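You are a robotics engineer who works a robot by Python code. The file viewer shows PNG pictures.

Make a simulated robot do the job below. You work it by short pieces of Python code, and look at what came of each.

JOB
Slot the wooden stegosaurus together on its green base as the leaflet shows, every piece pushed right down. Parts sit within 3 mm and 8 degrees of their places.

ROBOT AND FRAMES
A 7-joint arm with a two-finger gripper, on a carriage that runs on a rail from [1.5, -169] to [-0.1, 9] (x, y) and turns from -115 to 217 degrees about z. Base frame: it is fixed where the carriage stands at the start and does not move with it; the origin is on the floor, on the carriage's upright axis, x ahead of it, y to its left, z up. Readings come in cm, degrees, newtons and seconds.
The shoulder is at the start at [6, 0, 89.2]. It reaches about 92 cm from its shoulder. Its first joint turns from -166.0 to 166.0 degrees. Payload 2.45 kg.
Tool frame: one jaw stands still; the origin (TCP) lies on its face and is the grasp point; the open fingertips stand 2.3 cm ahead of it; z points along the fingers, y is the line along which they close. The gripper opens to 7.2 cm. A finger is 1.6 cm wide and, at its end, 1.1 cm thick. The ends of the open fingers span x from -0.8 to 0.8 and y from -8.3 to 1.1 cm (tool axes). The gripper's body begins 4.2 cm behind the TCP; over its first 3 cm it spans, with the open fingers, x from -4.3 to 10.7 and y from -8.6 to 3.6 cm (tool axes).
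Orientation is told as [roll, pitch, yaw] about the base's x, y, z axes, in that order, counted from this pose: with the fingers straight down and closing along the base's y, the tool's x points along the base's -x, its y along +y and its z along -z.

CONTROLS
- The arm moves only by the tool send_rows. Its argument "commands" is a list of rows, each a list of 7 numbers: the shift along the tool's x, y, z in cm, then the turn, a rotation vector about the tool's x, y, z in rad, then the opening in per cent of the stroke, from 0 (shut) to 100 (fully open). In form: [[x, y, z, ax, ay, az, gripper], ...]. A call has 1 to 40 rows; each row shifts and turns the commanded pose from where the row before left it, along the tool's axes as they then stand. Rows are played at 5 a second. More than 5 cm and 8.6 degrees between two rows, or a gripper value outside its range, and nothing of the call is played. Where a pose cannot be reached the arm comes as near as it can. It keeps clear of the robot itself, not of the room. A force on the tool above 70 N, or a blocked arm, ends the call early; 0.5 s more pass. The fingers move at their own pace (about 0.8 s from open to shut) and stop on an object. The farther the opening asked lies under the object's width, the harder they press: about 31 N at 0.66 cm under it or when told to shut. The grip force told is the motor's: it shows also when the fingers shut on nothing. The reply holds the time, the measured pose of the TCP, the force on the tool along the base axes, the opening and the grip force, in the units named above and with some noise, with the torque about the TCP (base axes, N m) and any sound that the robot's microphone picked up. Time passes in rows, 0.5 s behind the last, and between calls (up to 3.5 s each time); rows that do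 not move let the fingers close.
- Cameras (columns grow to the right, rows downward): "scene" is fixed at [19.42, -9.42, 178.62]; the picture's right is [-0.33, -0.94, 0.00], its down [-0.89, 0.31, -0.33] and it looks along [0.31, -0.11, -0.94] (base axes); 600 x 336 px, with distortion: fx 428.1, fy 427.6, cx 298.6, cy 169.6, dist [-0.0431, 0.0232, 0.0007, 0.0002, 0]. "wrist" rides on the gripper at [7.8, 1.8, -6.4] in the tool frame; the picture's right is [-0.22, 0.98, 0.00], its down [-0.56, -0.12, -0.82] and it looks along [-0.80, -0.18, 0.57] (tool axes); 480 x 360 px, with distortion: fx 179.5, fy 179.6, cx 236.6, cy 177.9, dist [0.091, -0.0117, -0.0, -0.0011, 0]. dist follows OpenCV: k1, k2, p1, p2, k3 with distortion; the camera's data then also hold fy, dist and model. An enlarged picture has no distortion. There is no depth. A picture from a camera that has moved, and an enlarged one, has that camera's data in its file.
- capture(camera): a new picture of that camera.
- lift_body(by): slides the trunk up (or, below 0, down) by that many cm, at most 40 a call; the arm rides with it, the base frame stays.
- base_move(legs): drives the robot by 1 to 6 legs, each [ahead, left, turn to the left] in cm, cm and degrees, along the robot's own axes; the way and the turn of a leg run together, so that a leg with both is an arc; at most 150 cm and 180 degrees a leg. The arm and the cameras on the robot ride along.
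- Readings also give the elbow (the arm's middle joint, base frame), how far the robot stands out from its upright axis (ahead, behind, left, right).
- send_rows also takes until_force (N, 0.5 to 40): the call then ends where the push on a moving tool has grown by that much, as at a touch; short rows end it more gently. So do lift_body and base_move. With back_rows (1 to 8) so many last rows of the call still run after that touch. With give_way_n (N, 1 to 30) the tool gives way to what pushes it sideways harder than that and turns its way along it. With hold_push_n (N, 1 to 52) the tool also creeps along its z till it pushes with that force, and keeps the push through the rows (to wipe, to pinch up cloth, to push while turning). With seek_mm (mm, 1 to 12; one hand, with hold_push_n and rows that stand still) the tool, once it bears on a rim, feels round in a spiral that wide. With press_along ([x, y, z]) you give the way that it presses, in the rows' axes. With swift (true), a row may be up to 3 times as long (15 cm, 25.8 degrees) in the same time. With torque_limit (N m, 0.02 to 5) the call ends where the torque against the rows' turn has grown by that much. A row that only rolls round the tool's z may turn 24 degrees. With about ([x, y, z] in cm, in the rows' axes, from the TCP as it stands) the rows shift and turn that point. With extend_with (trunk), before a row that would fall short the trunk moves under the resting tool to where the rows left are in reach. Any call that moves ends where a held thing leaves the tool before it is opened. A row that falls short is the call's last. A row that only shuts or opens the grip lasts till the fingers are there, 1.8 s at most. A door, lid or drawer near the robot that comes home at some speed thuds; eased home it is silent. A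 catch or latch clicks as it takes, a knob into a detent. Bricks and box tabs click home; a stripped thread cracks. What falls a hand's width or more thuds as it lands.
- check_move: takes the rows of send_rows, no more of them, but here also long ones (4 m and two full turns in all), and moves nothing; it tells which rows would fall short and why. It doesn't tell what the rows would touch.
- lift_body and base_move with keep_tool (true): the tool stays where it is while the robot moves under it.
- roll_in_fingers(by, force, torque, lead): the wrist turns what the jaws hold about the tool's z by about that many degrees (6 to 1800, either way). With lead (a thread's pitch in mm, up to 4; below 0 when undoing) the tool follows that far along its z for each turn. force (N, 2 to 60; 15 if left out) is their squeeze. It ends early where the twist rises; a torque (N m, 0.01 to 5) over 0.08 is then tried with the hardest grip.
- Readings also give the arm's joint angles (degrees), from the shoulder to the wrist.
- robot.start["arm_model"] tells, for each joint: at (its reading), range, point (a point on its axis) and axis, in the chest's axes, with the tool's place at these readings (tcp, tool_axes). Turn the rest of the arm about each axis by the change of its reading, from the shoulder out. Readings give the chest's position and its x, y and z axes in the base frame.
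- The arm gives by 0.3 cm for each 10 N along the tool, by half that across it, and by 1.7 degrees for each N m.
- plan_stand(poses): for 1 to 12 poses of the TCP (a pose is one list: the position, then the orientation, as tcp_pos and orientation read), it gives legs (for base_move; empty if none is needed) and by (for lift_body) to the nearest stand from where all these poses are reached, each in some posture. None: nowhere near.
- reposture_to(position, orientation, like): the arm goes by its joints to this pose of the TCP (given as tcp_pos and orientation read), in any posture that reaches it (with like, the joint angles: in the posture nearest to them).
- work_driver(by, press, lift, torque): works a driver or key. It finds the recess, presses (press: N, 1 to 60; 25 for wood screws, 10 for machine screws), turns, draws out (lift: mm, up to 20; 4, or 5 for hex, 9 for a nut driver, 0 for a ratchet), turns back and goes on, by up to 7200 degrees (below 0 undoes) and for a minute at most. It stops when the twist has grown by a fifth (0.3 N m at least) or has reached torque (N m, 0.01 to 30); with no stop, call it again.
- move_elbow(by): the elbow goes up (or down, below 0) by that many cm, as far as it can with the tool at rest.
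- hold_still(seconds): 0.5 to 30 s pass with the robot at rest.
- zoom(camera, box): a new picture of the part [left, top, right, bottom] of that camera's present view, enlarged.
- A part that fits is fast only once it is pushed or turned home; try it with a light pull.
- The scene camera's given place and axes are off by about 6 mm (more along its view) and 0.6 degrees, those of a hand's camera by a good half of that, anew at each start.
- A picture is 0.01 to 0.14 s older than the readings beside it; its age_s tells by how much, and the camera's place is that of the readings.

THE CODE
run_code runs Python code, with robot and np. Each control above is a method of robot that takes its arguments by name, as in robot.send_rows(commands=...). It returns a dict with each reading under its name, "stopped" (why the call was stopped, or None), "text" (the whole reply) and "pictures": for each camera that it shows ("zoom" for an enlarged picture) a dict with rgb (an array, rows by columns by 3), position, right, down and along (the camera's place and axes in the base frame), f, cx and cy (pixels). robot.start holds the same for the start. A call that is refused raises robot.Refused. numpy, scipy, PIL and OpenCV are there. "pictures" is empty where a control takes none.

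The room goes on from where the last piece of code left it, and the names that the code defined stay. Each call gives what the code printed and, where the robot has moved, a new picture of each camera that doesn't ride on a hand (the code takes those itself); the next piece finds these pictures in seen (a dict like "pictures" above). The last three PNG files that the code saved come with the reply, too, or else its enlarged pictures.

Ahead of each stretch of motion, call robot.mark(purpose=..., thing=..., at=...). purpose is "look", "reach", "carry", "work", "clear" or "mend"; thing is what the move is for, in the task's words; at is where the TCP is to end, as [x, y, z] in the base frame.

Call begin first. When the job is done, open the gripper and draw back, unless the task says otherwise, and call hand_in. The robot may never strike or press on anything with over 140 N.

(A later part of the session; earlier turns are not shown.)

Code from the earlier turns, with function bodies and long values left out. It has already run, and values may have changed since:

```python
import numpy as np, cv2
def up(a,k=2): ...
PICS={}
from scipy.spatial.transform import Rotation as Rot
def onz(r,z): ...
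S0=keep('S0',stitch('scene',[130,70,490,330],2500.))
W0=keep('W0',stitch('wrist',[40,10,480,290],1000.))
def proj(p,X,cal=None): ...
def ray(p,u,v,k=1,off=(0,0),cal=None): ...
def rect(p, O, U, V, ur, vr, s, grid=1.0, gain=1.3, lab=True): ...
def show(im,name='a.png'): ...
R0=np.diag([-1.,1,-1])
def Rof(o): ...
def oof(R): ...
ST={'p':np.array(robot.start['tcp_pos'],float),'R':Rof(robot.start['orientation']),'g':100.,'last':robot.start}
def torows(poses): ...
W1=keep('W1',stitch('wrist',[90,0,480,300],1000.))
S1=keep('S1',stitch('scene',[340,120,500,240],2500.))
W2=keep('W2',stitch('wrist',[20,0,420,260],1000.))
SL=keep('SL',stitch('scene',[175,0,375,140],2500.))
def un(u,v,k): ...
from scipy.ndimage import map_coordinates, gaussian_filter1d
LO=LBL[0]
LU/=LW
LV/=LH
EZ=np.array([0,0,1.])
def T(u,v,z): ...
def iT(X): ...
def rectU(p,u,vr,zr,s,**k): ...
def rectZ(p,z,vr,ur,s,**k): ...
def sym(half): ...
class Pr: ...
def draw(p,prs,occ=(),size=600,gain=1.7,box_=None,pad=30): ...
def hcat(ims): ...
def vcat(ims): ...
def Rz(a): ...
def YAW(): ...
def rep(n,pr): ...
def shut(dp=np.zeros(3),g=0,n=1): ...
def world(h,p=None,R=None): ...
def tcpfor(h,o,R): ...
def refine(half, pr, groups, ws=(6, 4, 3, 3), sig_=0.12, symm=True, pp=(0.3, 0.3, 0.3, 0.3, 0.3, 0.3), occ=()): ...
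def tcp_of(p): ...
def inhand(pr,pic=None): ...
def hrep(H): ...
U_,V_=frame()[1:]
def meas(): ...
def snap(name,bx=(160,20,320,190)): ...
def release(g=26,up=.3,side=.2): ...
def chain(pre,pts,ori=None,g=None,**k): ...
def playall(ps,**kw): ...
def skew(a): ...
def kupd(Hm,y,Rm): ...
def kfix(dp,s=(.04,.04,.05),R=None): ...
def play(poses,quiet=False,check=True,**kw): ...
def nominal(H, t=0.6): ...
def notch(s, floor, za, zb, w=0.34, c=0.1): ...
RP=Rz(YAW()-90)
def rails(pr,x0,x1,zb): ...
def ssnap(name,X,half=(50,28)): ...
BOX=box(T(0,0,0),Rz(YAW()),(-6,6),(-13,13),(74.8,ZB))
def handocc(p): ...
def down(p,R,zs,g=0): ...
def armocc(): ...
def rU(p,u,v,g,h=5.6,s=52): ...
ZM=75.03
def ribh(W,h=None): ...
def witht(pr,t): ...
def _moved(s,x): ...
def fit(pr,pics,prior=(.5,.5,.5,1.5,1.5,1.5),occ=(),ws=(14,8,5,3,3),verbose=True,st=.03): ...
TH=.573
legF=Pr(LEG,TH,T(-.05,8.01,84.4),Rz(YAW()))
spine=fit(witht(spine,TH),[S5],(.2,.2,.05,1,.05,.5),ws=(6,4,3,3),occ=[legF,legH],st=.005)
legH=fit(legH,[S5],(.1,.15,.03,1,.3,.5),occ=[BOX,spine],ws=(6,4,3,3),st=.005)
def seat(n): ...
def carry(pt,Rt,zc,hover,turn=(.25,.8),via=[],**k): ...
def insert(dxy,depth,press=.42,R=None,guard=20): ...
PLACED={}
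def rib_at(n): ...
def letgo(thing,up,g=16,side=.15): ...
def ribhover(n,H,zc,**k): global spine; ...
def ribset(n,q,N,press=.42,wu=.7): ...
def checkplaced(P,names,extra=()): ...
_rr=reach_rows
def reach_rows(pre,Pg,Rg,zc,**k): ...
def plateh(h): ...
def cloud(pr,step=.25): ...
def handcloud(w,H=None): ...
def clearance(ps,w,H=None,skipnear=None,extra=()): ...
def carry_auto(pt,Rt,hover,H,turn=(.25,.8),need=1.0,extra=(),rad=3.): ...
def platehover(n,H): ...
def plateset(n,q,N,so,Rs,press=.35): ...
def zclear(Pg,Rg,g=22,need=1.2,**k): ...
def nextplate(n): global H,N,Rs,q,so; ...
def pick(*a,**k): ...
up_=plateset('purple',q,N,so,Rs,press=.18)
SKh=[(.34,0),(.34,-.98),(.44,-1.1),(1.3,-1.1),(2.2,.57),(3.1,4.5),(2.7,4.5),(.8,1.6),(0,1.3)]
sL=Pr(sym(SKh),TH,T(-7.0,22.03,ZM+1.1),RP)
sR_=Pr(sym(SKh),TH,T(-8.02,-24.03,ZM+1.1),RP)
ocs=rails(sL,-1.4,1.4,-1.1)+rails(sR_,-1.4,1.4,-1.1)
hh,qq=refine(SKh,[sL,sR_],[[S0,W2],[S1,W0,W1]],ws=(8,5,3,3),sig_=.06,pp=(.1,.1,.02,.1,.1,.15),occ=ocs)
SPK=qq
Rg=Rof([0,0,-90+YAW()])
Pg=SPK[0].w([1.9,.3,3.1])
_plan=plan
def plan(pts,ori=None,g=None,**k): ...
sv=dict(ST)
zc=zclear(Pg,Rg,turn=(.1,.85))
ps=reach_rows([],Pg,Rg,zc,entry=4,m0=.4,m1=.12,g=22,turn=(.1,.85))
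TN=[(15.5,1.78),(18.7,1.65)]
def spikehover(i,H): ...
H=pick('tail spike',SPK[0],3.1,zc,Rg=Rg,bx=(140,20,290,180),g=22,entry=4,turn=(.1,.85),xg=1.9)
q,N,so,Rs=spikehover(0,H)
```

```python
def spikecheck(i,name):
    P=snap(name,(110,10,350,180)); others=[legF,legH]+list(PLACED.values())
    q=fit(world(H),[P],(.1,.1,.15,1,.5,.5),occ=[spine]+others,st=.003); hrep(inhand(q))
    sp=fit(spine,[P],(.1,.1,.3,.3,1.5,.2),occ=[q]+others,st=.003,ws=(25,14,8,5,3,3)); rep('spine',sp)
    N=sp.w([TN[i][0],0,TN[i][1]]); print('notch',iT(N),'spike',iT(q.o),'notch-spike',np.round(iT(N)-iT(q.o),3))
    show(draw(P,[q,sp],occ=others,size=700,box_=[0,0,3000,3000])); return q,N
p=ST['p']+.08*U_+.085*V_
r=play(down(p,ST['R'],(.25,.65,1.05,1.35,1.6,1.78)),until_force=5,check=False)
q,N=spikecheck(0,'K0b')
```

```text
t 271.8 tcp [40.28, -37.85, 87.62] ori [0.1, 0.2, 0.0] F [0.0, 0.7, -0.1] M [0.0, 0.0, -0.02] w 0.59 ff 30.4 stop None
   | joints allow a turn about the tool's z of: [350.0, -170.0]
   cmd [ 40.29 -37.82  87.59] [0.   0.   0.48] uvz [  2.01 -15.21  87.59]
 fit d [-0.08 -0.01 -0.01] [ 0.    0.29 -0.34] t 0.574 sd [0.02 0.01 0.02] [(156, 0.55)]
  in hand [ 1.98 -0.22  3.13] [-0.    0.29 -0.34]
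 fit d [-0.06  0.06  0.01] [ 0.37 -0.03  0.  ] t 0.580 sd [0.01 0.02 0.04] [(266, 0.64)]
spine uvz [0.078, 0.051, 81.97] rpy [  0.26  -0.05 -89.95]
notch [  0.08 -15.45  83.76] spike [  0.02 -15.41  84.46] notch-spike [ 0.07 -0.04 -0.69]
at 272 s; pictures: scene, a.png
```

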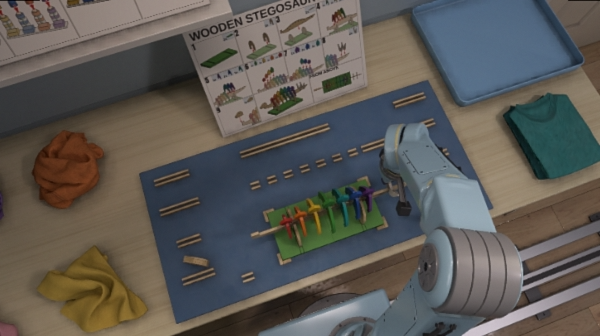

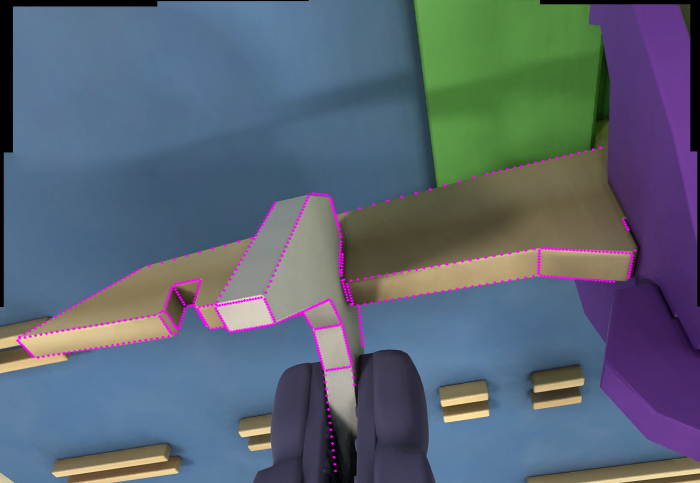

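```python
p=ST['p']+.02*U_-.025*V_
r=play(down(p,ST['R'],(.25,.5,.68,.8,.8)),until_force=5,check=False)
q,N=spikecheck(0,'K0c')
```

```text
t 273.1 tcp [40.2, -37.94, 86.94] ori [0.0, 0.2, 0.1] F [-0.2, -0.5, 2.2] M [0.0, 0.06, 0.05] w 0.59 ff 29.9 stop None
   | joints allow a turn about the tool's z of: [350.0, -180.0]
   cmd [ 40.31 -37.84  86.79] [0.   0.   0.48] uvz [  2.03 -15.24  86.79]
 fit d [-0.04 -0.02 -0.04] [-0.01 -0.11 -0.12] t 0.572 sd [0.01 0.01 0.02] [(150, 0.49)]
  in hand [ 1.94 -0.23  3.17] [-0.01 -0.11 -0.12]
 fit d [-0.07  0.04 -0.07] [ 0.28  0.41 -0.01] t 0.581 sd [0.   0.02 0.03] [(307, 0.84)]
spine uvz [0.06, 0.065, 81.881] rpy [  0.16   0.39 -89.97]
notch [  0.06 -15.45  83.55] spike [  0.08 -15.46  83.62] notch-spike [-0.01  0.01 -0.07]
at 273 s; pictures: scene, a.png
```

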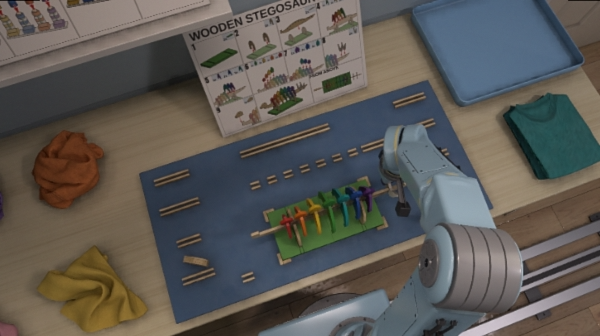

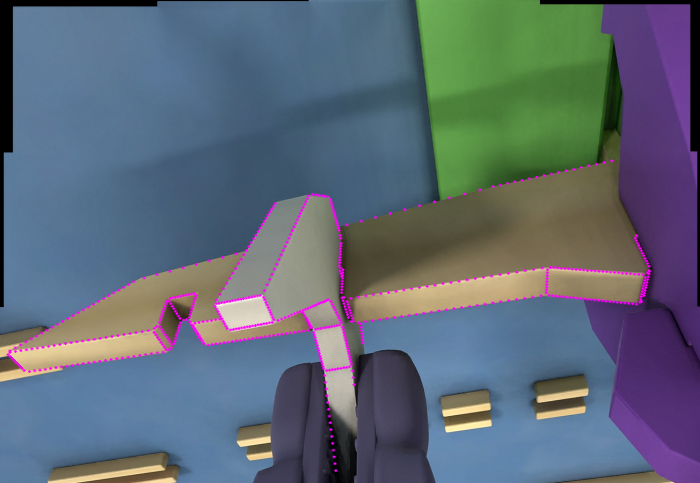

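```python
PLACED['s0']=Pr(SPK[0].poly,TH,so,Rs)
def reach_rows(pre,Pg,Rg,zc,**k):
    k['m0']=.35;k['m1']=.17
    return _rr(pre,Pg,Rg,zc,**k)
Pg=SPK[1].w([2.1,.3,3.1])
for zc in (91.5,92.5,93.5):
    ps=reach_rows([],Pg,Rg,zc,entry=4,g=22,turn=(.22,.62)); print(zc,len(ps),clearance(ps,1.6,None,ST['p']),robot.check_move(commands=torows(ps))['text'])
for a in ps[::2]: print(iT(a[0]),oof(a[1]),round(clearance([a],1.6) if False else 0,2))
```

```text
91.5 36 0.1365968242657591 every row is in reach
92.5 36 0.6122916738611082 every row is in reach
93.5 36 0.9021968299684524 every row is in reach
[  2.03 -15.24  86.89] [0.   0.   0.48] 0
[  2.03 -15.24  87.68] [0.   0.   0.48] 0
[  2.03 -15.24  89.28] [0.   0.   0.48] 0
[  1.97 -15.31  91.43] [0.   0.   0.48] 0
[  1.19 -16.21  93.14] [0.   0.   0.48] 0
[ -0.18 -17.81  93.5 ] [  0.     0.   -11.07] 0
[ -1.6  -19.45  93.5 ] [  0.     0.   -25.78] 0
[ -3.01 -21.09  93.5 ] [  0.     0.   -40.49] 0
[ -4.42 -22.73  93.5 ] [  0.    0.  -55.2] 0
[ -5.83 -24.36  93.45] [  0.     0.   -69.91] 0
[ -7.02 -25.75  92.43] [  0.     0.   -84.62] 0
[ -7.35 -26.12  90.36] [  0.     0.   -89.56] 0
[ -7.35 -26.12  88.2 ] [  0.     0.   -89.56] 0
[ -7.35 -26.12  86.04] [  0.     0.   -89.56] 0
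[ -7.35 -26.12  83.88] [  0.     0.   -89.56] 0
[ -7.39 -26.12  81.71] [  0.     0.   -89.56] 0
[ -7.46 -26.12  80.12] [  0.     0.   -89.56] 0
[ -7.52 -26.12  79.33] [  0.     0.   -89.56] 0
at 273 s; pictures: scene
```

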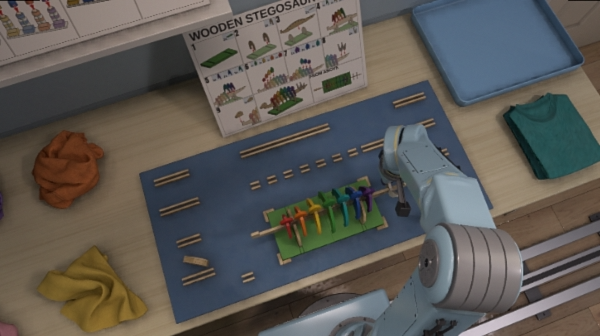

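```python
_ca=carry_auto
def carry_auto(pt,Rt,hover,H,turn=(.25,.8),need=1.0,**k): return _ca(pt,Rt,hover,H,turn=(.3,.78),need=1.1,**k)
letgo('tail spike',.1,g=17)
H=pick('tail spike',SPK[1],3.1,93.5,Rg=Rg,bx=(140,20,290,180),g=22,entry=4,turn=(.22,.62),xg=2.1); hrep(H)
q,N,so,Rs=spikehover(1,H); checkplaced(PICS['K1'],['s0'],[q])
```

```text
t 281.8 tcp [30.79, -48.9, 79.24] ori [-0.2, -0.1, -89.8] F [-0.1, -0.1, -0.3] M [0.0, 0.0, 0.01] w 1.6 ff 0.0 stop None
   | joints allow a turn about the tool's z of: [280.0, -250.0]
   cmd [ 30.84 -48.8   79.23] [ -0.01  -0.   -89.57] uvz [ -7.53 -26.13  79.23]
 fit d [-0.1   0.06 -0.04] [-0.1  -0.01 -0.17] t 0.572 sd [0.01 0.01 0.02] [(165, 0.28)]
  in hand [ 2.2  -0.4   3.14] [0.12 0.09 0.06]
  fix [-0.01 -0.01  0.01] [-0.01  0.   -0.  ]
t 282.9 tcp [30.69, -49.05, 79.11] ori [-0.2, -0.1, -89.8] F [-0.4, 0.5, 0.1] M [0.02, -0.04, -0.03] w 0.59 ff 30.8 stop None
   | mean force: [-0.29, 0.05, 0.15]
   | joints allow a turn about the tool's z of: [280.0, -250.0]
   cmd [ 30.72 -48.82  79.24] [ -0.01  -0.01 -89.57] uvz [ -7.65 -26.14  79.24]
  in hand [ 2.16 -0.21  3.12] [0. 0. 0.]
  zc 90.4 clearance 1.18
t 289.4 tcp [40.54, -41.21, 89.32] ori [-0.2, -0.2, 0.4] F [0.7, -0.3, -0.1] M [0.01, 0.01, 0.01] w 0.59 ff 30.6 stop None
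   | joints allow a turn about the tool's z of: [350.0, -170.0]
   cmd [ 40.5  -41.1   89.24] [-0.   -0.    0.48] uvz [  2.2  -18.5   89.24]
 fit d [-0.09 -0.01 -0.01] [ 0.17  0.4  -0.12] t 0.576 sd [0.01 0.01 0.02] [(195, 0.53)]
  in hand [ 2.25 -0.22  3.13] [ 0.17  0.4  -0.12]
 fit d [-0.07 -0.01  0.04] [ 0.32 -0.01 -0.07] t 0.578 sd [0.01 0.02 0.03] [(205, 0.5)]
spine uvz [0.004, 0.068, 81.995] rpy [  0.21  -0.03 -90.03]
notch [ -0.01 -18.63  83.65] spike [ -0.04 -18.72  86.1 ] notch-spike [ 0.03  0.09 -2.45] dead reckoning [-0.01  0.01 -2.5 ]
   s0 off its seat by [ 0.05 -0.02 -0.  ] deg [ 0.   -0.01 -2.04]
at 289 s; pictures: scene, g.png, a.png
```

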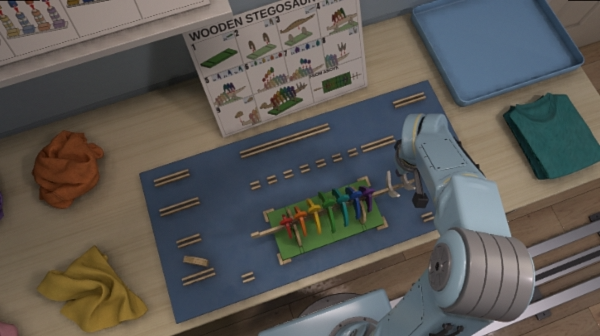

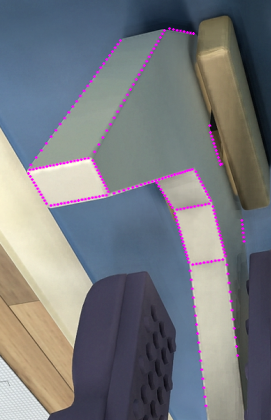

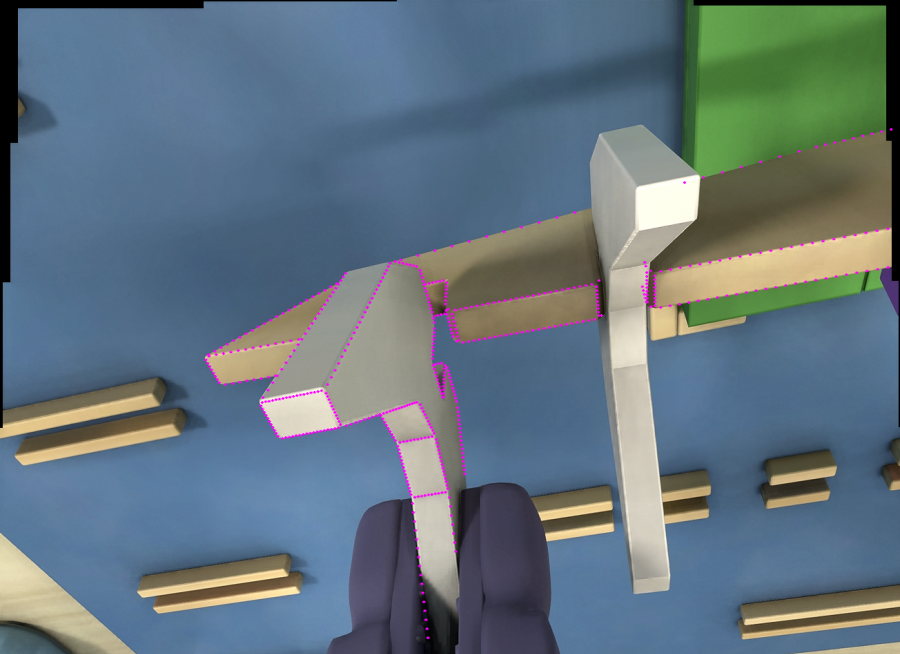

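```python
p=ST['p']+.03*U_+.075*V_
r=play(down(p,ST['R'],(.25,.65,1.05,1.35,1.6,1.76)),until_force=5,check=False)
q,N=spikecheck(1,'K1b'); d=iT(N)-iT(q.o)
assert r['stopped'] is None and -.85<d[2]<-.55 and N[2]>83.5
p=ST['p']+.3*d[0]*U_+.6*d[1]*V_; D=-d[2]+.05
r=play(down(p,ST['R'],(.25,.5,D-.1,D,D)),until_force=5,check=False)
q,N=spikecheck(1,'K1c')
SH=ssnap('SH',[T(1.5,33,77)]); show(up(SH['rgb']),'b.png')
```

```text
t 291.1 tcp [40.56, -41.07, 87.48] ori [-0.2, -0.2, 0.4] F [0.3, -0.1, -0.3] M [0.0, 0.04, -0.01] w 0.59 ff 30.2 stop None
   | joints allow a turn about the tool's z of: [350.0, -170.0]
   cmd [ 40.53 -41.03  87.48] [-0.   -0.    0.48] uvz [  2.23 -18.42  87.48]
 fit d [-0.07 -0.02 -0.02] [0.08 0.07 0.05] t 0.572 sd [0.01 0.01 0.02] [(170, 0.56)]
  in hand [ 2.23 -0.23  3.14] [0.08 0.07 0.05]
 fit d [-0.08  0.01  0.12] [ 0.38  0.11 -0.12] t 0.578 sd [0.01 0.04 0.06] [(202, 0.62)]
spine uvz [0.029, 0.076, 82.07] rpy [  0.26   0.09 -90.07]
notch [ -0.   -18.63  83.69] spike [  0.01 -18.66  84.33] notch-spike [-0.01  0.03 -0.64]
t 292.3 tcp [40.57, -41.17, 86.82] ori [-0.2, -0.2, 0.4] F [1.0, -0.2, 0.2] M [-0.01, 0.02, 0.01] w 0.59 ff 31.0 stop None
   | joints allow a turn about the tool's z of: [350.0, -170.0]
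   cmd [ 40.53 -41.01  86.79] [-0.   -0.    0.48] uvz [  2.22 -18.4   86.79]
 fit d [-0.06 -0.02 -0.03] [0.06 0.03 0.08] t 0.572 sd [0.01 0.01 0.02] [(165, 0.47)]
  in hand [ 2.22 -0.23  3.15] [0.06 0.03 0.08]
 fit d [-0.1   0.02 -0.01] [ 0.34  0.04 -0.12] t 0.578 sd [0.01 0.04 0.06] [(192, 0.63)]
spine uvz [0.04, 0.091, 81.944] rpy [  0.23   0.03 -90.08]
notch [  0.01 -18.61  83.59] spike [  0.01 -18.64  83.63] notch-spike [-0.01  0.03 -0.04]
at 292 s; pictures: scene, a.png, b.png
```

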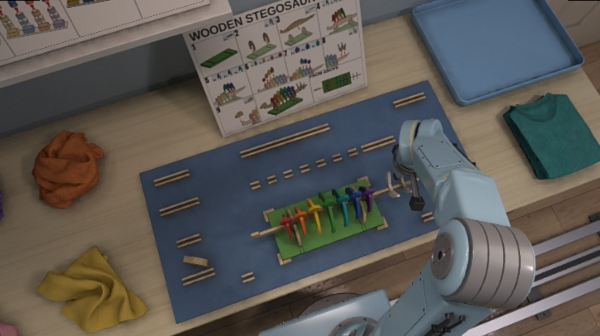

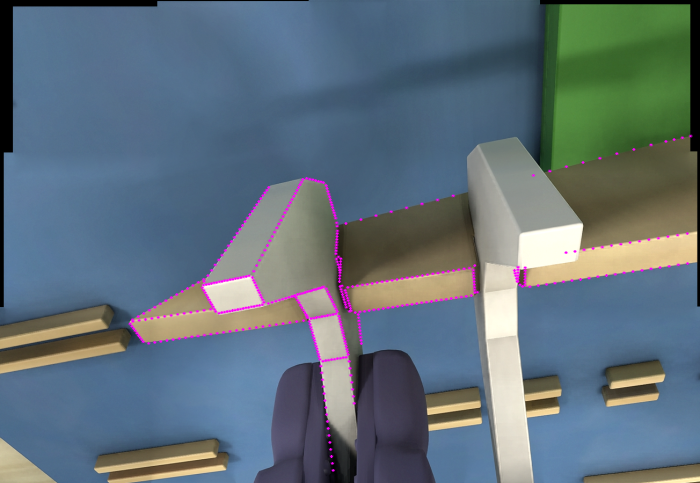

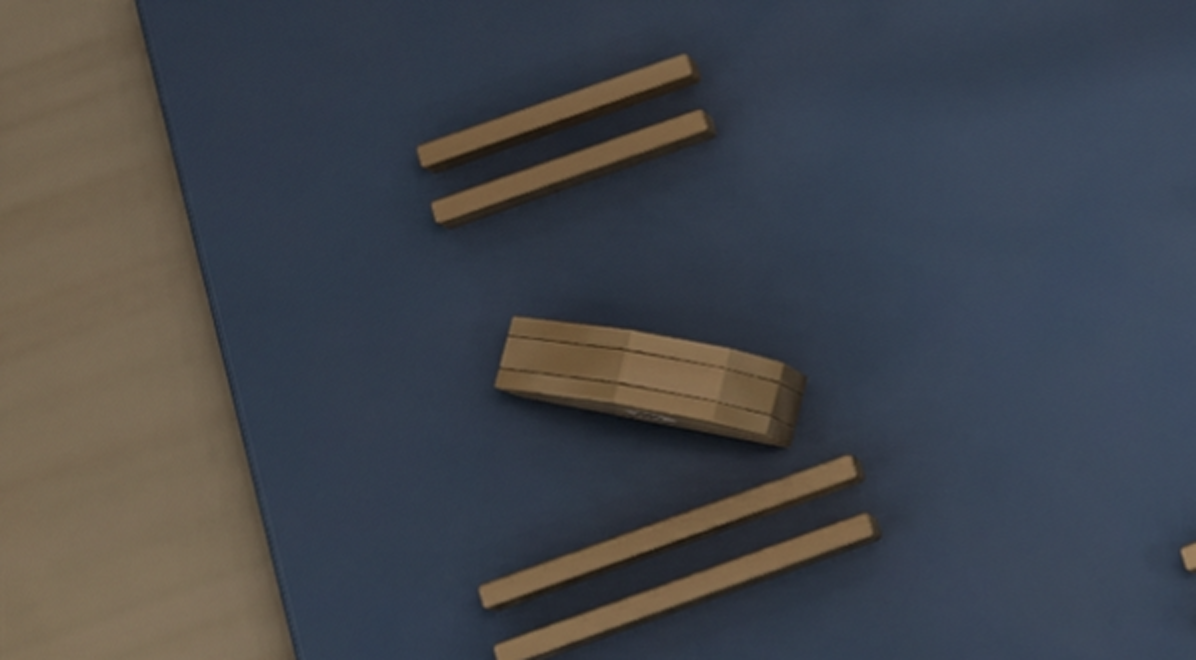

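```python
r=play(down(ST['p'].copy(),ST['R'],(.09,.09)),check=False)
PLACED['s1']=Pr(SPK[1].poly,TH,so,Rs)
KL=snap('KL',(170,150,400,290))
show(vcat([rect(p,LO,LU,LV,(25.5,41.5),(2,7.6),85,grid=0,gain=g) for p,g in ((SL,1.5),(W1,1.5),(KL,1.8))]),'a.png')
show(vcat([rect(p,LO,LU,LV,(3.5,20),(1,8.5),80,grid=0,gain=g) for p,g in ((W1,1.6),)]),'b.png')
```

```text
t 292.8 tcp [40.47, -41.09, 86.71] ori [-0.2, -0.2, 0.4] F [0.2, 0.1, 0.8] M [0.0, 0.02, -0.01] w 0.59 ff 30.3 stop None
   | joints allow a turn about the tool's z of: [350.0, -170.0]
   cmd [ 40.53 -41.01  86.7 ] [-0.   -0.    0.48] uvz [  2.22 -18.4   86.7 ]
at 293 s; pictures: scene, a.png, b.png
```

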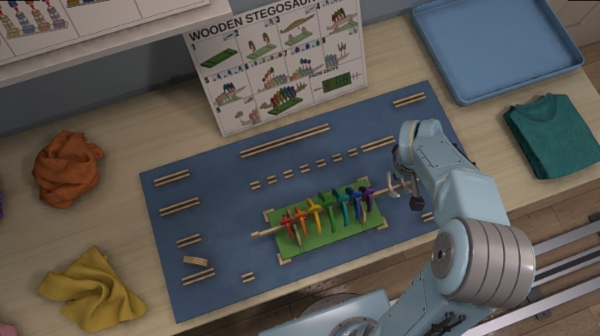

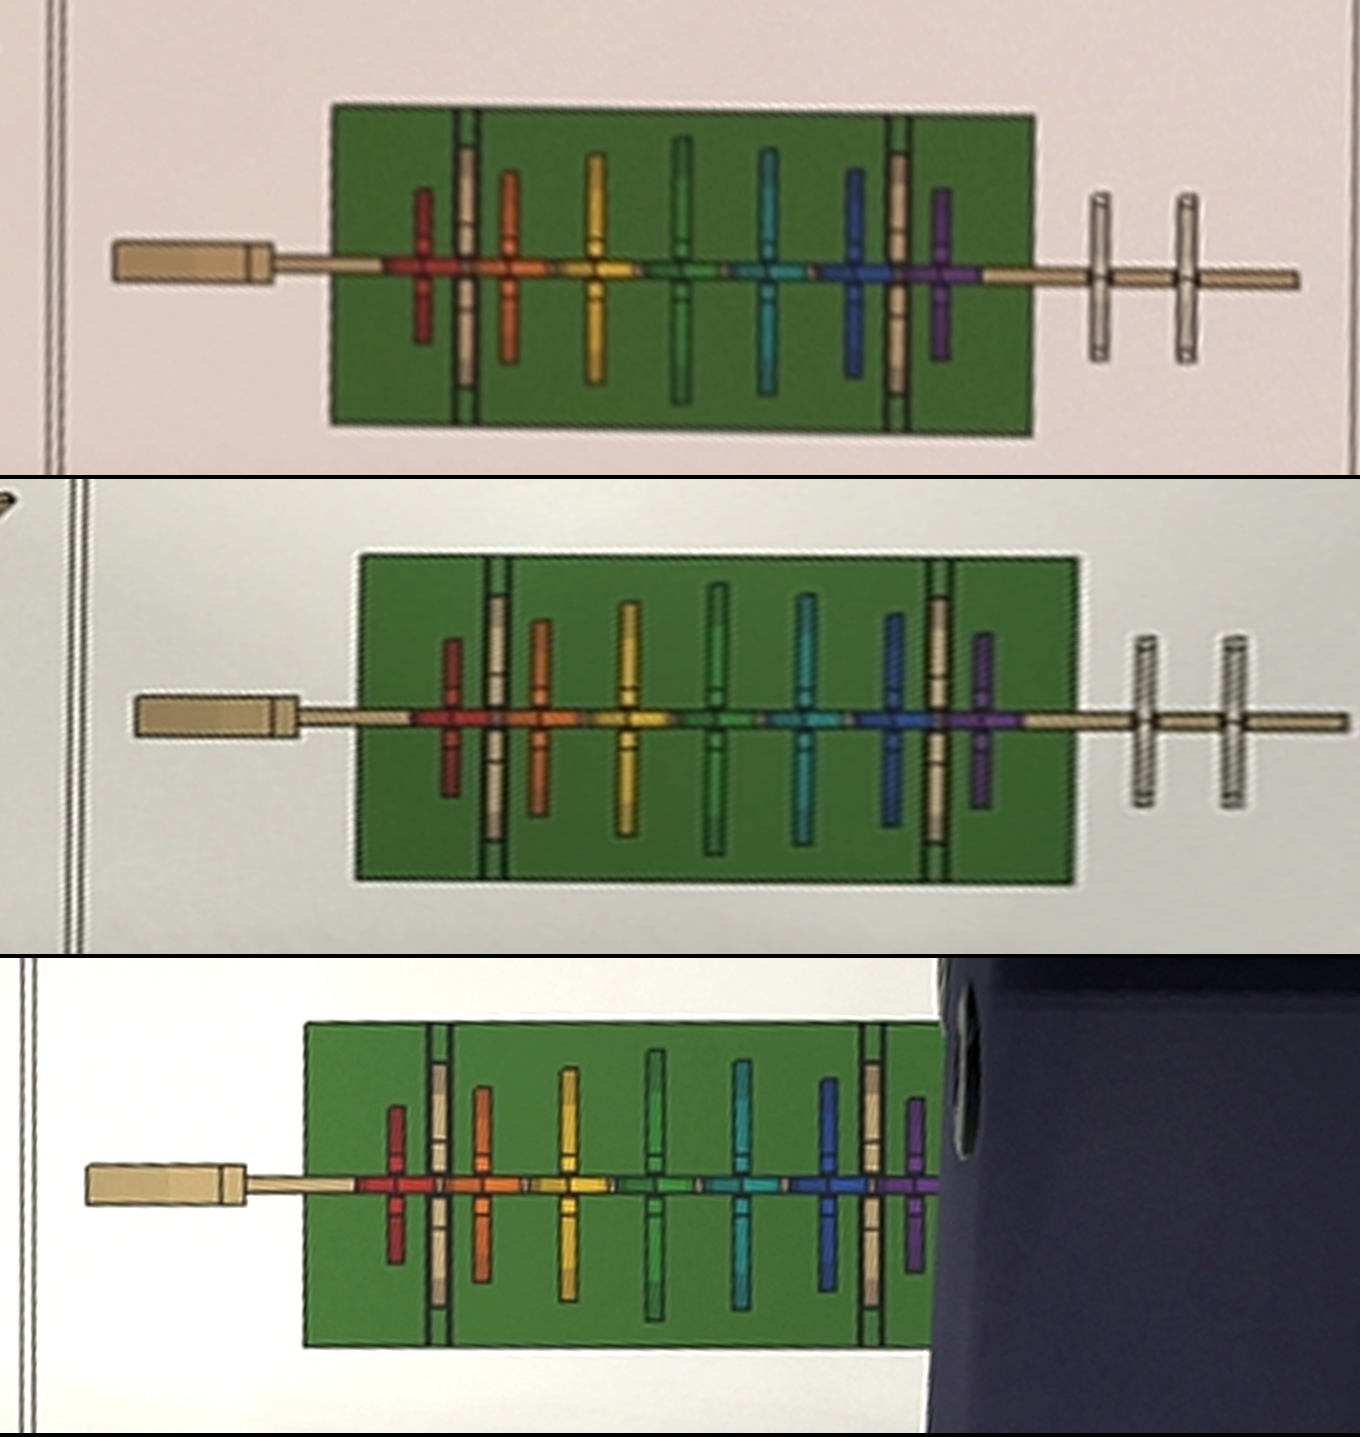

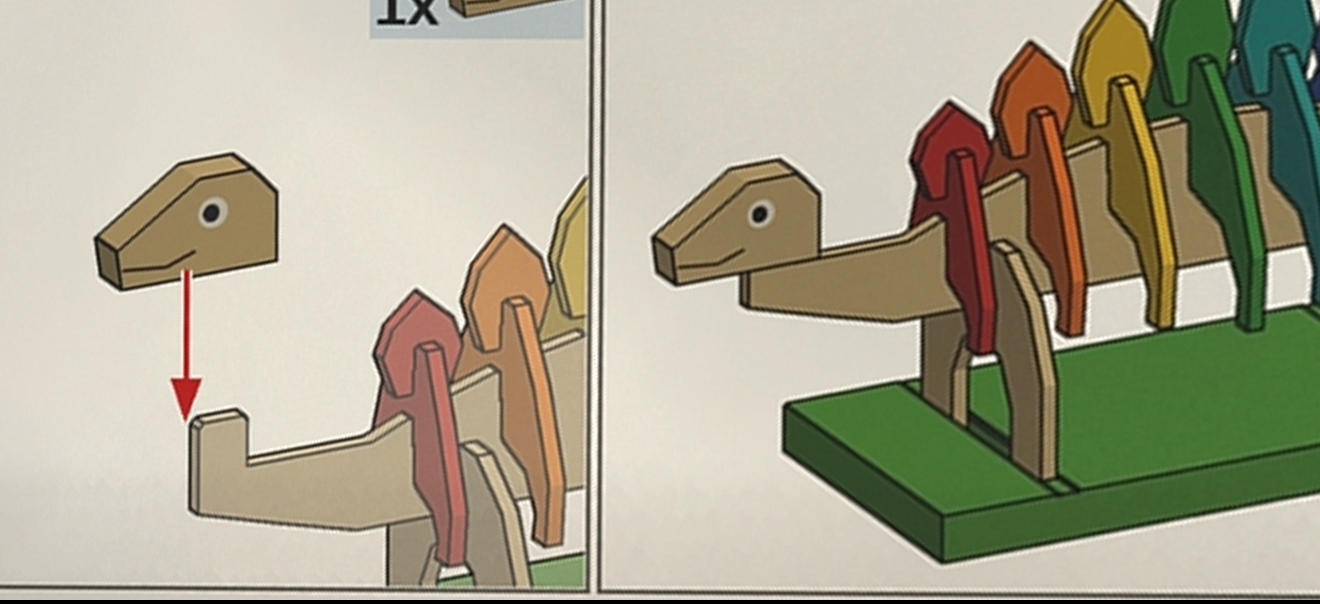

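```python
def darkmin(prof,x,w=6):
    s=gaussian_filter1d(prof,1.2); i=int(x-w)+int(np.argmin(s[int(x-w):int(x+w)])); return i+(s[i-1]-s[i+1])/(2*(s[i-1]-2*s[i]+s[i+1]))
for p,yh,yb,xs in ((SL,(250,256),(125,135),(113.5,246,273,333,1033)),(KL,(212,216),(75,85),(86.5,219,245.5,305.5,None))):
    im=rect(p,LO,LU,LV,(25.5,41.5),(2,7.6),85,grid=0,gain=1).astype(float).sum(2)
    a=[darkmin(im[yh[0]:yh[1]].mean(0),x) for x in xs[:3]]
    yc=(yh[0]+yh[1])//2; b=darkmin(im[yc-25:yc-5].mean(0),xs[3])
    row=im[yc-60:yc-45].mean(0); c0=682 if p is SL else 655
    g=lambda c:(darkmin(row,c-8,4)+darkmin(row,c+8,4))/2
    cg,cr,cb=g(c0),g(c0-259),g(c0+173); sc=(cb-cr)/16
    print(np.round([(cg-x)/sc for x in a+[b]],3),sc,(cg-cr)/sc)
HD=np.array([(1.69,0),(1.69,2.5),(.69,3.55),(-1.33,3.55),(-4.21,1.45),(-4.21,0)])
a=onz(ray(SH,*un(506,352,2)),ZM+1.45); b=onz(ray(SH,*un(775,396,2)),ZM+2.5); print(iT(a),iT(b),np.linalg.norm((a-b)[:2]))
dx=(b-a)*[1,1,0]; dx/=np.linalg.norm(dx); hy=np.degrees(np.arctan2(dx[1],dx[0])); print(hy)
head=Pr(HD,1.5,(a+b)/2*[1,1,0]+dx*1.26+ZM*EZ,Rz(hy))
head=fit(head,[S0,SH],(.15,.15,.01,.05,.05,1.5),ws=(5,4,3,3),st=.05); rep('head',head)
vs_=[p for k,p in PICS.items() if k in ('W2','Q_red','Q_orange','Q_yellow','G_red rib','G5','G_blue rib')]
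ims=[draw(SH,[head],size=500)]
for p in vs_:
    try: ims.append(draw(p,[head],size=300))
    except Exception as e: pass
show(hcat(ims))
```

```text
[21.04 16.11 15.22 12.85] 26.936676817931115 9.586551712625981
[21.03 16.08 15.2  12.9 ] 27.010716680096436 9.584241351908178
[ 2.05 35.12 76.48] [-0.82 30.04 77.53] 5.8340251761719815
-118.93753009718537
 fit d [-0.04 -0.03 -0.  ] [ 0.01  0.   -0.53] t 1.442 sd [0.01 0.01 0.01] [(55, 0.19), (54, 0.22)]
head uvz [-0.006, 31.529, 75.03] rpy [   0.01    0.   -119.9 ]
at 293 s; pictures: a.png
```

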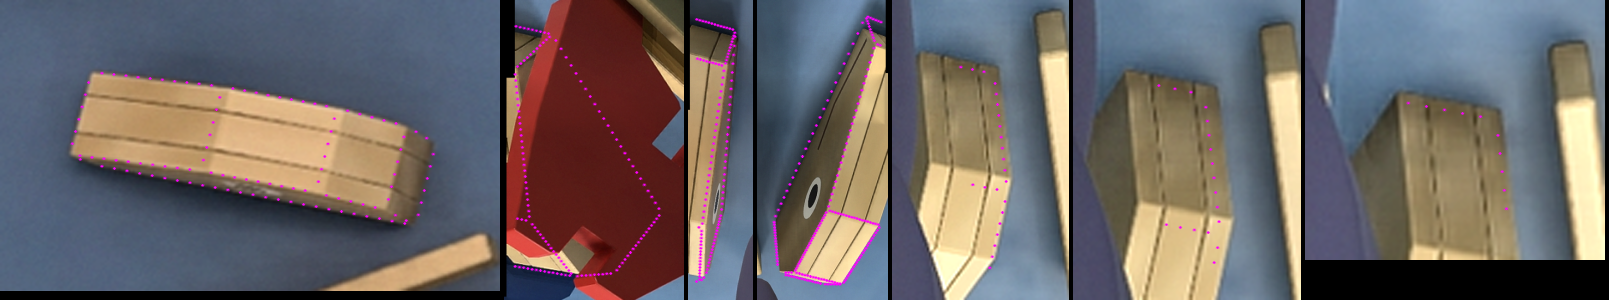

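```python
names=['G5','G_blue rib','Q_red','Q_orange','Q_yellow']
print([k for k in PICS])
ims=[]
for k in names:
    p=PICS[k]; uv=proj(p,head.w([[1.69,0,0],[-4.2,0,0],[0,0,3.5],[1.69,0,2.5]])); 
    ims.append(draw(p,[head],size=480,box_=[*(uv.min(0)-70),*(uv.max(0)+70)]))
show(hcat(ims))
```

```text
['w0', 'w0a', 'w0b', 'w0c', 'sb', 'S0', 'W0', 'W1', 'S1', 'W2', 'SL', 'G0', 'G1', 'P0', 'P1', 'P2', 'P3', 'P4', 'G2', 'P5', 'P6', 'G3', 'S2', 'G4', 'P7', 'S3', 'S4', 'G5', 'S5', 'P8', 'P9', 'S6', 'G_orange rib', 'P_orange', 'G_yellow rib', 'P_yellow', 'G_green rib', 'P_green', 'G_teal rib', 'P_teal', 'G_blue rib', 'P_blue', 'G_purple rib', 'P_purple', 'G_red plate', 'Q_red', 'G_orange plate', 'Q_orange', 'G_yellow plate', 'Q_yellow', 'G_green plate', 'Q_green', 'G_teal plate', 'Q_teal', 'G_blue plate', 'Q_blue', 'G_purple plate', 'Q_purple', 'G_tail spike', 'K0', 'K0b', 'K0c', 'K1', 'K1b', 'K1c', 'SH', 'KL']
at 293 s; pictures: a.png
```

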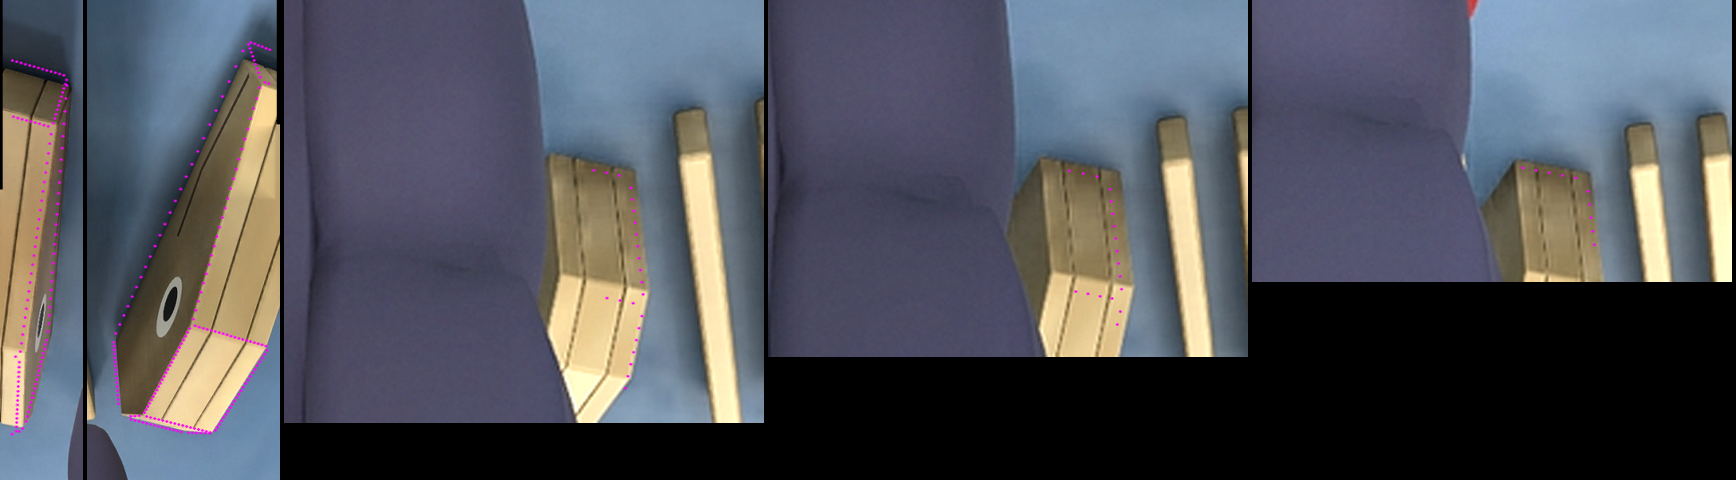

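```python
h0=np.array([(1.69,0),(1.69,2.5),(.69,3.5),(-1.33,3.5),(-4.11,1.4),(-4.11,0)])
hd=Pr(h0,1.44,head.w([.08,0,0]),head.R)
hh,qq=refine(h0,hd,[[S0,SH]+[PICS[k] for k in names]],ws=(16,12,8,6,4,3),sig_=.15,symm=False,pp=(.03,.1,.01,.05,.05,1))
head=qq[0]; rep('head',head)
ims=[draw(SH,[head],size=480)]
for k in names[:4]:
    p=PICS[k]; uv=proj(p,head.w([[1.69,0,0],[-4.2,0,0],[0,0,3.5],[1.69,0,2.5]])); 
    ims.append(draw(p,[head],size=480 if k[0]=='G' else 300,box_=[*(uv.min(0)-50),*(uv.max(0)+50)]))
show(hcat(ims))
```

```text
[(89, 0.96), (88, 1.25), (105, 0.72), (162, 0.33), (16, 1.46), (11, 1.27), (6, 3.07)]
[[1.6, 0.0], [1.61, 2.43], [0.85, 3.37], [-1.29, 3.36], [-4.28, 1.35], [-4.12, 0.0]]
head uvz [0.003, 31.438, 75.035] rpy [   0.01    0.   -119.86]
at 293 s; pictures: a.png
```

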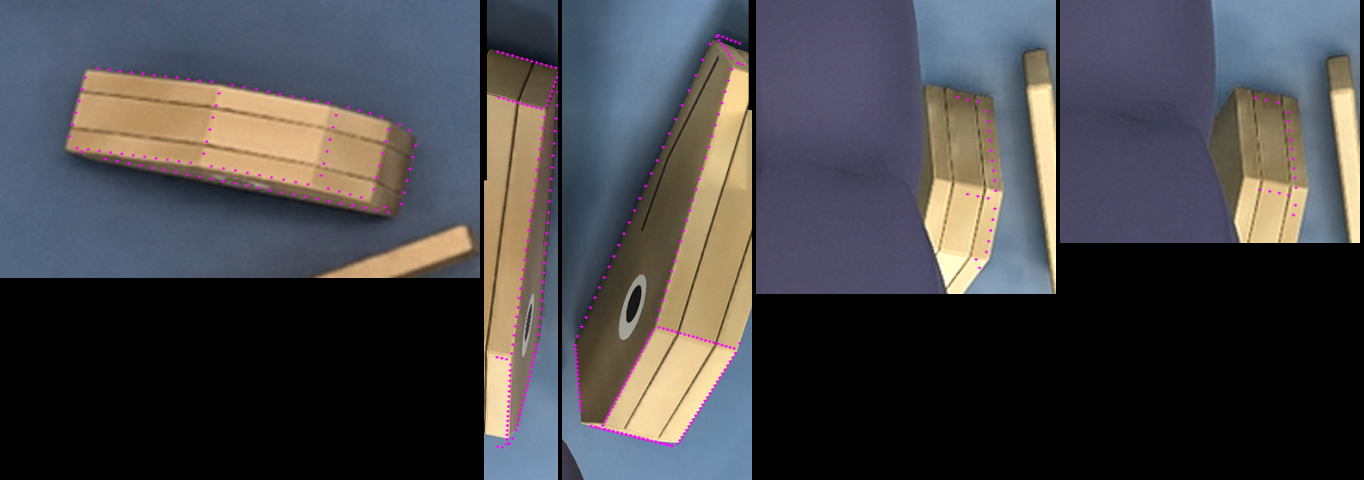

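```python
HD=np.array([(1.69,0),(1.69,2.39),(.79,3.39),(-1.3,3.39),(-4.09,1.39),(-4.09,0)])
head=fit(Pr(HD,1.44,head.o,head.R),[S0,SH],(.15,.15,.01,.05,.05,1.5),ws=(6,4,3,3),st=.05); rep('head',head)
ims=[draw(SH,[head],size=600)]
for k in names[:2]:
    z=fit(head,[PICS[k]],(.15,.15,.1,.2,.2,.3),st=.02,ws=(20,14,8,5,3,3)); rep(k,z); ims.append(draw(PICS[k],[z],size=500))
show(hcat(ims))
hy=Rot.from_matrix(head.R).as_euler('xyz',degrees=True)[2]; RgH=Rof([0,0,hy]); PgH=head.w([-.3,head.t/2,3.0]); print(hy,iT(PgH),RgH[:,1],head.R[:,1])
reach_rows=_rr
ps=reach_rows([],PgH,RgH,97.5,entry=4,m0=.5,m1=.2,g=42,turn=(.15,.8),grip=(.25,.6)); print(len(ps),clearance(ps,3,None,ST['p']),robot.check_move(commands=torows(ps))['text'])
```

```text
fit d [-0.07 -0.05 -0.  ] [ 0.   0.  -0.1] t 1.444 sd [0.02 0.01 0.01] [(55, 0.2), (54, 0.25)]
head uvz [-0.003, 31.523, 75.035] rpy [   0.01    0.   -119.96]
 fit d [ 0.07  0.05 -0.06] [-0.06  0.02  0.33] t 1.444 sd [0.03 0.01 0.05] [(86, 0.44)]
G5 uvz [0.009, 31.435, 74.978] rpy [  -0.06    0.02 -119.64]
 fit d [ 0.11  0.09 -0.1 ] [ 0.09  0.16 -0.01] t 1.446 sd [0.01 0.01 0.02] [(122, 0.35)]
G_blue rib uvz [0.021, 31.379, 74.93] rpy [   0.1     0.16 -119.98]
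-119.52852947553313 [ 0.77 31.42 78.03] [ 0.87 -0.49  0.  ] [ 0.87 -0.49  0.  ]
31 1.7169658330807598 every row is in reach
at 293 s; pictures: scene, a.png
```

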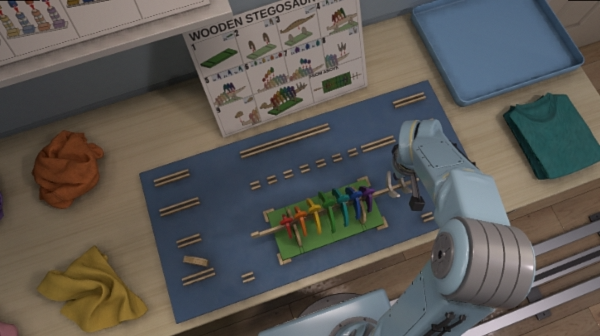

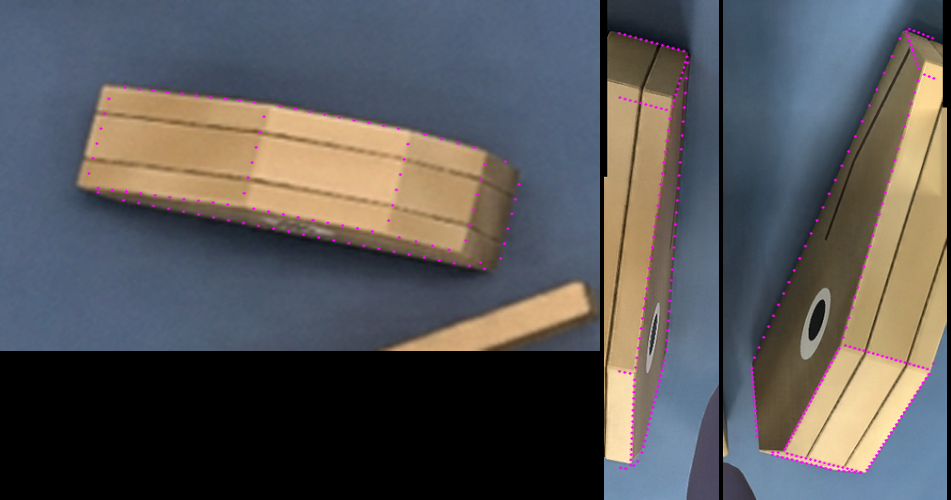

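```python
HD=np.array([(1.70,0),(1.70,2.39),(.80,3.39),(-1.27,3.39),(-4.19,1.37),(-4.05,0)])
head=fit(Pr(HD,1.444,head.o,head.R),[S0,SH],(.15,.15,.01,.05,.05,1.5),ws=(6,4,3,3),st=.02); rep('head',head)
hy=Rot.from_matrix(head.R).as_euler('xyz',degrees=True)[2]; RgH=Rof([0,0,hy]); PgH=head.w([-.3,head.t/2,3.65])
letgo('tail spike',.07,g=17)
robot.mark(purpose='reach',thing='head',at=PgH.tolist())
r=play(reach_rows([],PgH,RgH,97.5,entry=4,m0=.45,m1=.15,g=37,turn=(.15,.8),grip=(.25,.6)))
GH=snap('GH',(120,20,300,190)); q=fit(head,[GH],(.15,.3,.1,.5,.05,.5),st=.01); rep('head',q); Hq=inhand(q); hrep(Hq); hrep(inhand(head))
show(draw(GH,[q],size=700,pad=40))
S7=ssnap('S7',[T(0,5,88),T(0,-23,88),T(-6,-8,77),T(6,-8,77)]); show(np.clip(S7['rgb']*1.4,0,255).astype(np.uint8),'b.png')
```

```text
fit d [-0.02  0.   -0.  ] [0.   0.01 0.04] t 1.443 sd [0.01 0.01 0.01] [(58, 0.21), (58, 0.22)]
head uvz [0.008, 31.541, 75.035] rpy [   0.01    0.01 -119.92]
t 300.9 tcp [38.85, 8.71, 78.66] ori [0.1, -0.1, -119.4] F [-1.2, 0.8, 0.8] M [0.0, -0.03, -0.03] w 2.67 ff 0.0 stop None
   | joints allow a turn about the tool's z of: [150.0, -360.0]
   cmd [38.84  8.75 78.68] [   0.     -0.   -119.48] uvz [ 0.91 31.36 78.68]
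 fit d [ 0.15 -0.05 -0.12] [ 0.29 -0.02  0.4 ] t 1.433 sd [0.01 0.01 0.01] [(150, 0.52)]
head uvz [-0.107, 31.438, 74.918] rpy [   0.3    -0.01 -119.52]
  in hand [-0.44 -0.93  3.76] [0.2  0.09 0.32]
  in hand [-0.29 -0.88  3.65] [-0.09  0.11 -0.08]
at 301 s; pictures: scene, a.png, b.png
```

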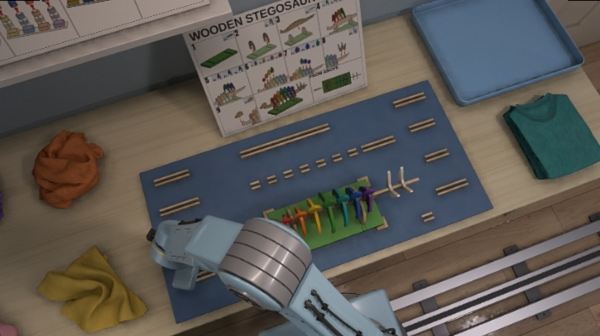

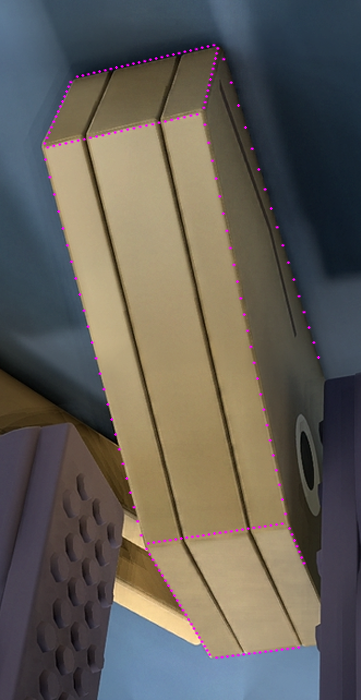

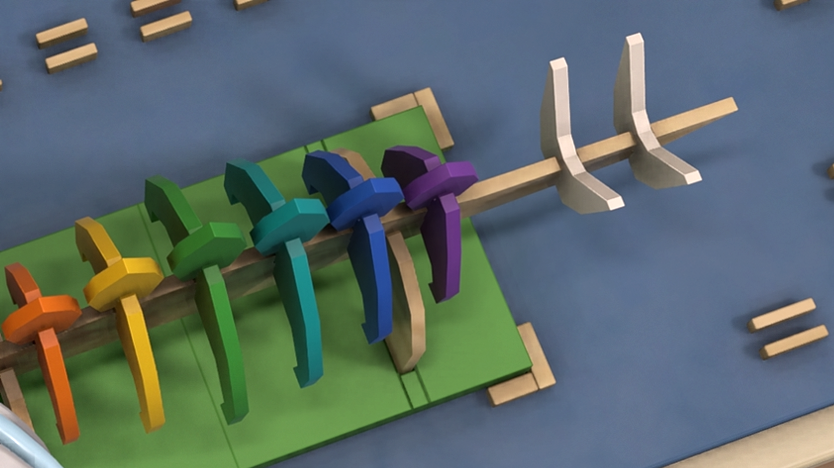

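```python
def checkscene(S,names=None,extra=()):
    global spine
    allp=[BOX,legF,legH]+list(PLACED.values())+list(extra)
    sp=fit(spine,[S],(.15,.15,.1,.5,.2,.3),occ=allp,st=.003,ws=(5,3,3)); rep('spine',sp); return sp
spine2=checkscene(S7)
r=shut(-.22*RgH[:,1],0,3)
GH2=snap('GH2',(140,20,300,190)); q=fit(Pr(HD,1.44,q.o,q.R),[GH2],(.15,.3,.03,.5,.05,.5),st=.01); hrep(inhand(q))
H=Pr(HD,1.44,[-.33,-.65,3.67],R0)
so=spine2.w([-16.885,0,2.98]); Rs=Rz(Rot.from_matrix(spine2.R).as_euler('xyz',degrees=True)[2]); pt,Rt=tcpfor(H,so,Rs); print(iT(so),iT(pt))
robot.mark(purpose='carry',thing='head',at=pt.tolist())
r=_ca(pt,Rt,2.25,H,turn=(.2,.75),need=.8)
PH=snap('PH',(100,0,350,190)); others=[legF,legH]+list(PLACED.values())
q=fit(world(H),[PH],(.1,.1,.05,1,.3,.5),st=.01); hrep(inhand(q)); rep('head',q)
sp=fit(spine2,[PH],(.15,.15,.08,.3,.1,.2),occ=[q]+others,st=.003); rep('spine',sp)
N=sp.w([-16.885,0,2.98]); print('seat',iT(N),'head',iT(q.o),'diff',np.round(iT(N)-iT(q.o),3),'dead',np.round(iT(so)-iT(world(H).o),3))
show(draw(PH,[q,sp],occ=others,size=1000,box_=[0,0,3000,3000]))
S8=ssnap('S8',[T(0,24,88),T(0,8,88)]); show(up(np.clip(S8['rgb']*1.4,0,255).astype(np.uint8)),'b.png')
```

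```text
fit d [-0.01  0.01  0.01] [ 0.13 -0.02 -0.01] t 0.576 sd [0.04 0.02 0.1 ] [(129, 0.15)]
spine uvz [0.024, 0.004, 81.963] rpy [  0.02  -0.04 -89.96]
t 301.9 tcp [38.86, 8.82, 78.73] ori [0.1, 0.0, -119.8] F [0.1, -0.3, 0.5] M [0.02, 0.02, -0.01] w 1.33 ff 30.7 stop None
   | mean force: [0.0, 0.21, -0.1]
   | joints allow a turn about the tool's z of: [150.0, -360.0]
   cmd [38.65  8.86 78.68] [   0.     -0.   -119.48] uvz [ 0.72 31.47 78.68]
 fit d [0.02 0.07 0.03] [ 0.03 -0.02  0.07] t 1.438 sd [0.01 0.01 0.01] [(121, 0.33)]
  in hand [-0.47 -0.64  3.74] [ 0.22 -0.03  0.79]
[ 0.01 16.89 84.93] [ 0.66 17.22 88.6 ]
  zc 92.1 clearance 1.17
t 304.8 tcp [38.88, -5.49, 90.82] ori [0.0, -0.2, -89.8] F [0.6, 0.2, 0.2] M [-0.02, 0.02, 0.01] w 1.33 ff 31.3 stop None
   | joints allow a turn about the tool's z of: [70.0, -320.0]
   cmd [38.71 -5.4  90.85] [ -0.    -0.   -89.53] uvz [ 0.67 17.22 90.85]
 fit d [ 0.12 -0.08 -0.02] [-1.23 -0.11 -0.2 ] t 1.424 sd [0.01 0.01 0.02] [(128, 0.51)]
  in hand [-0.45 -0.73  3.69] [-1.23 -0.11 -0.2 ]
head uvz [-0.063, 16.757, 87.156] rpy [ -1.23  -0.31 -90.43]
 fit d [ 0.02 -0.09  0.01] [-0.01 -0.   -0.04] t 0.576 sd [0.05 0.04 0.08] [(27, 0.21)]
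spine uvz [-0.069, -0.018, 81.973] rpy [  0.01  -0.04 -90.  ]
seat [-0.07 16.87 84.94] head [-0.06 16.76 87.16] diff [-0.01  0.11 -2.21] dead [-0.01  0.01 -2.25]
at 305 s; pictures: scene, a.png, b.png
```

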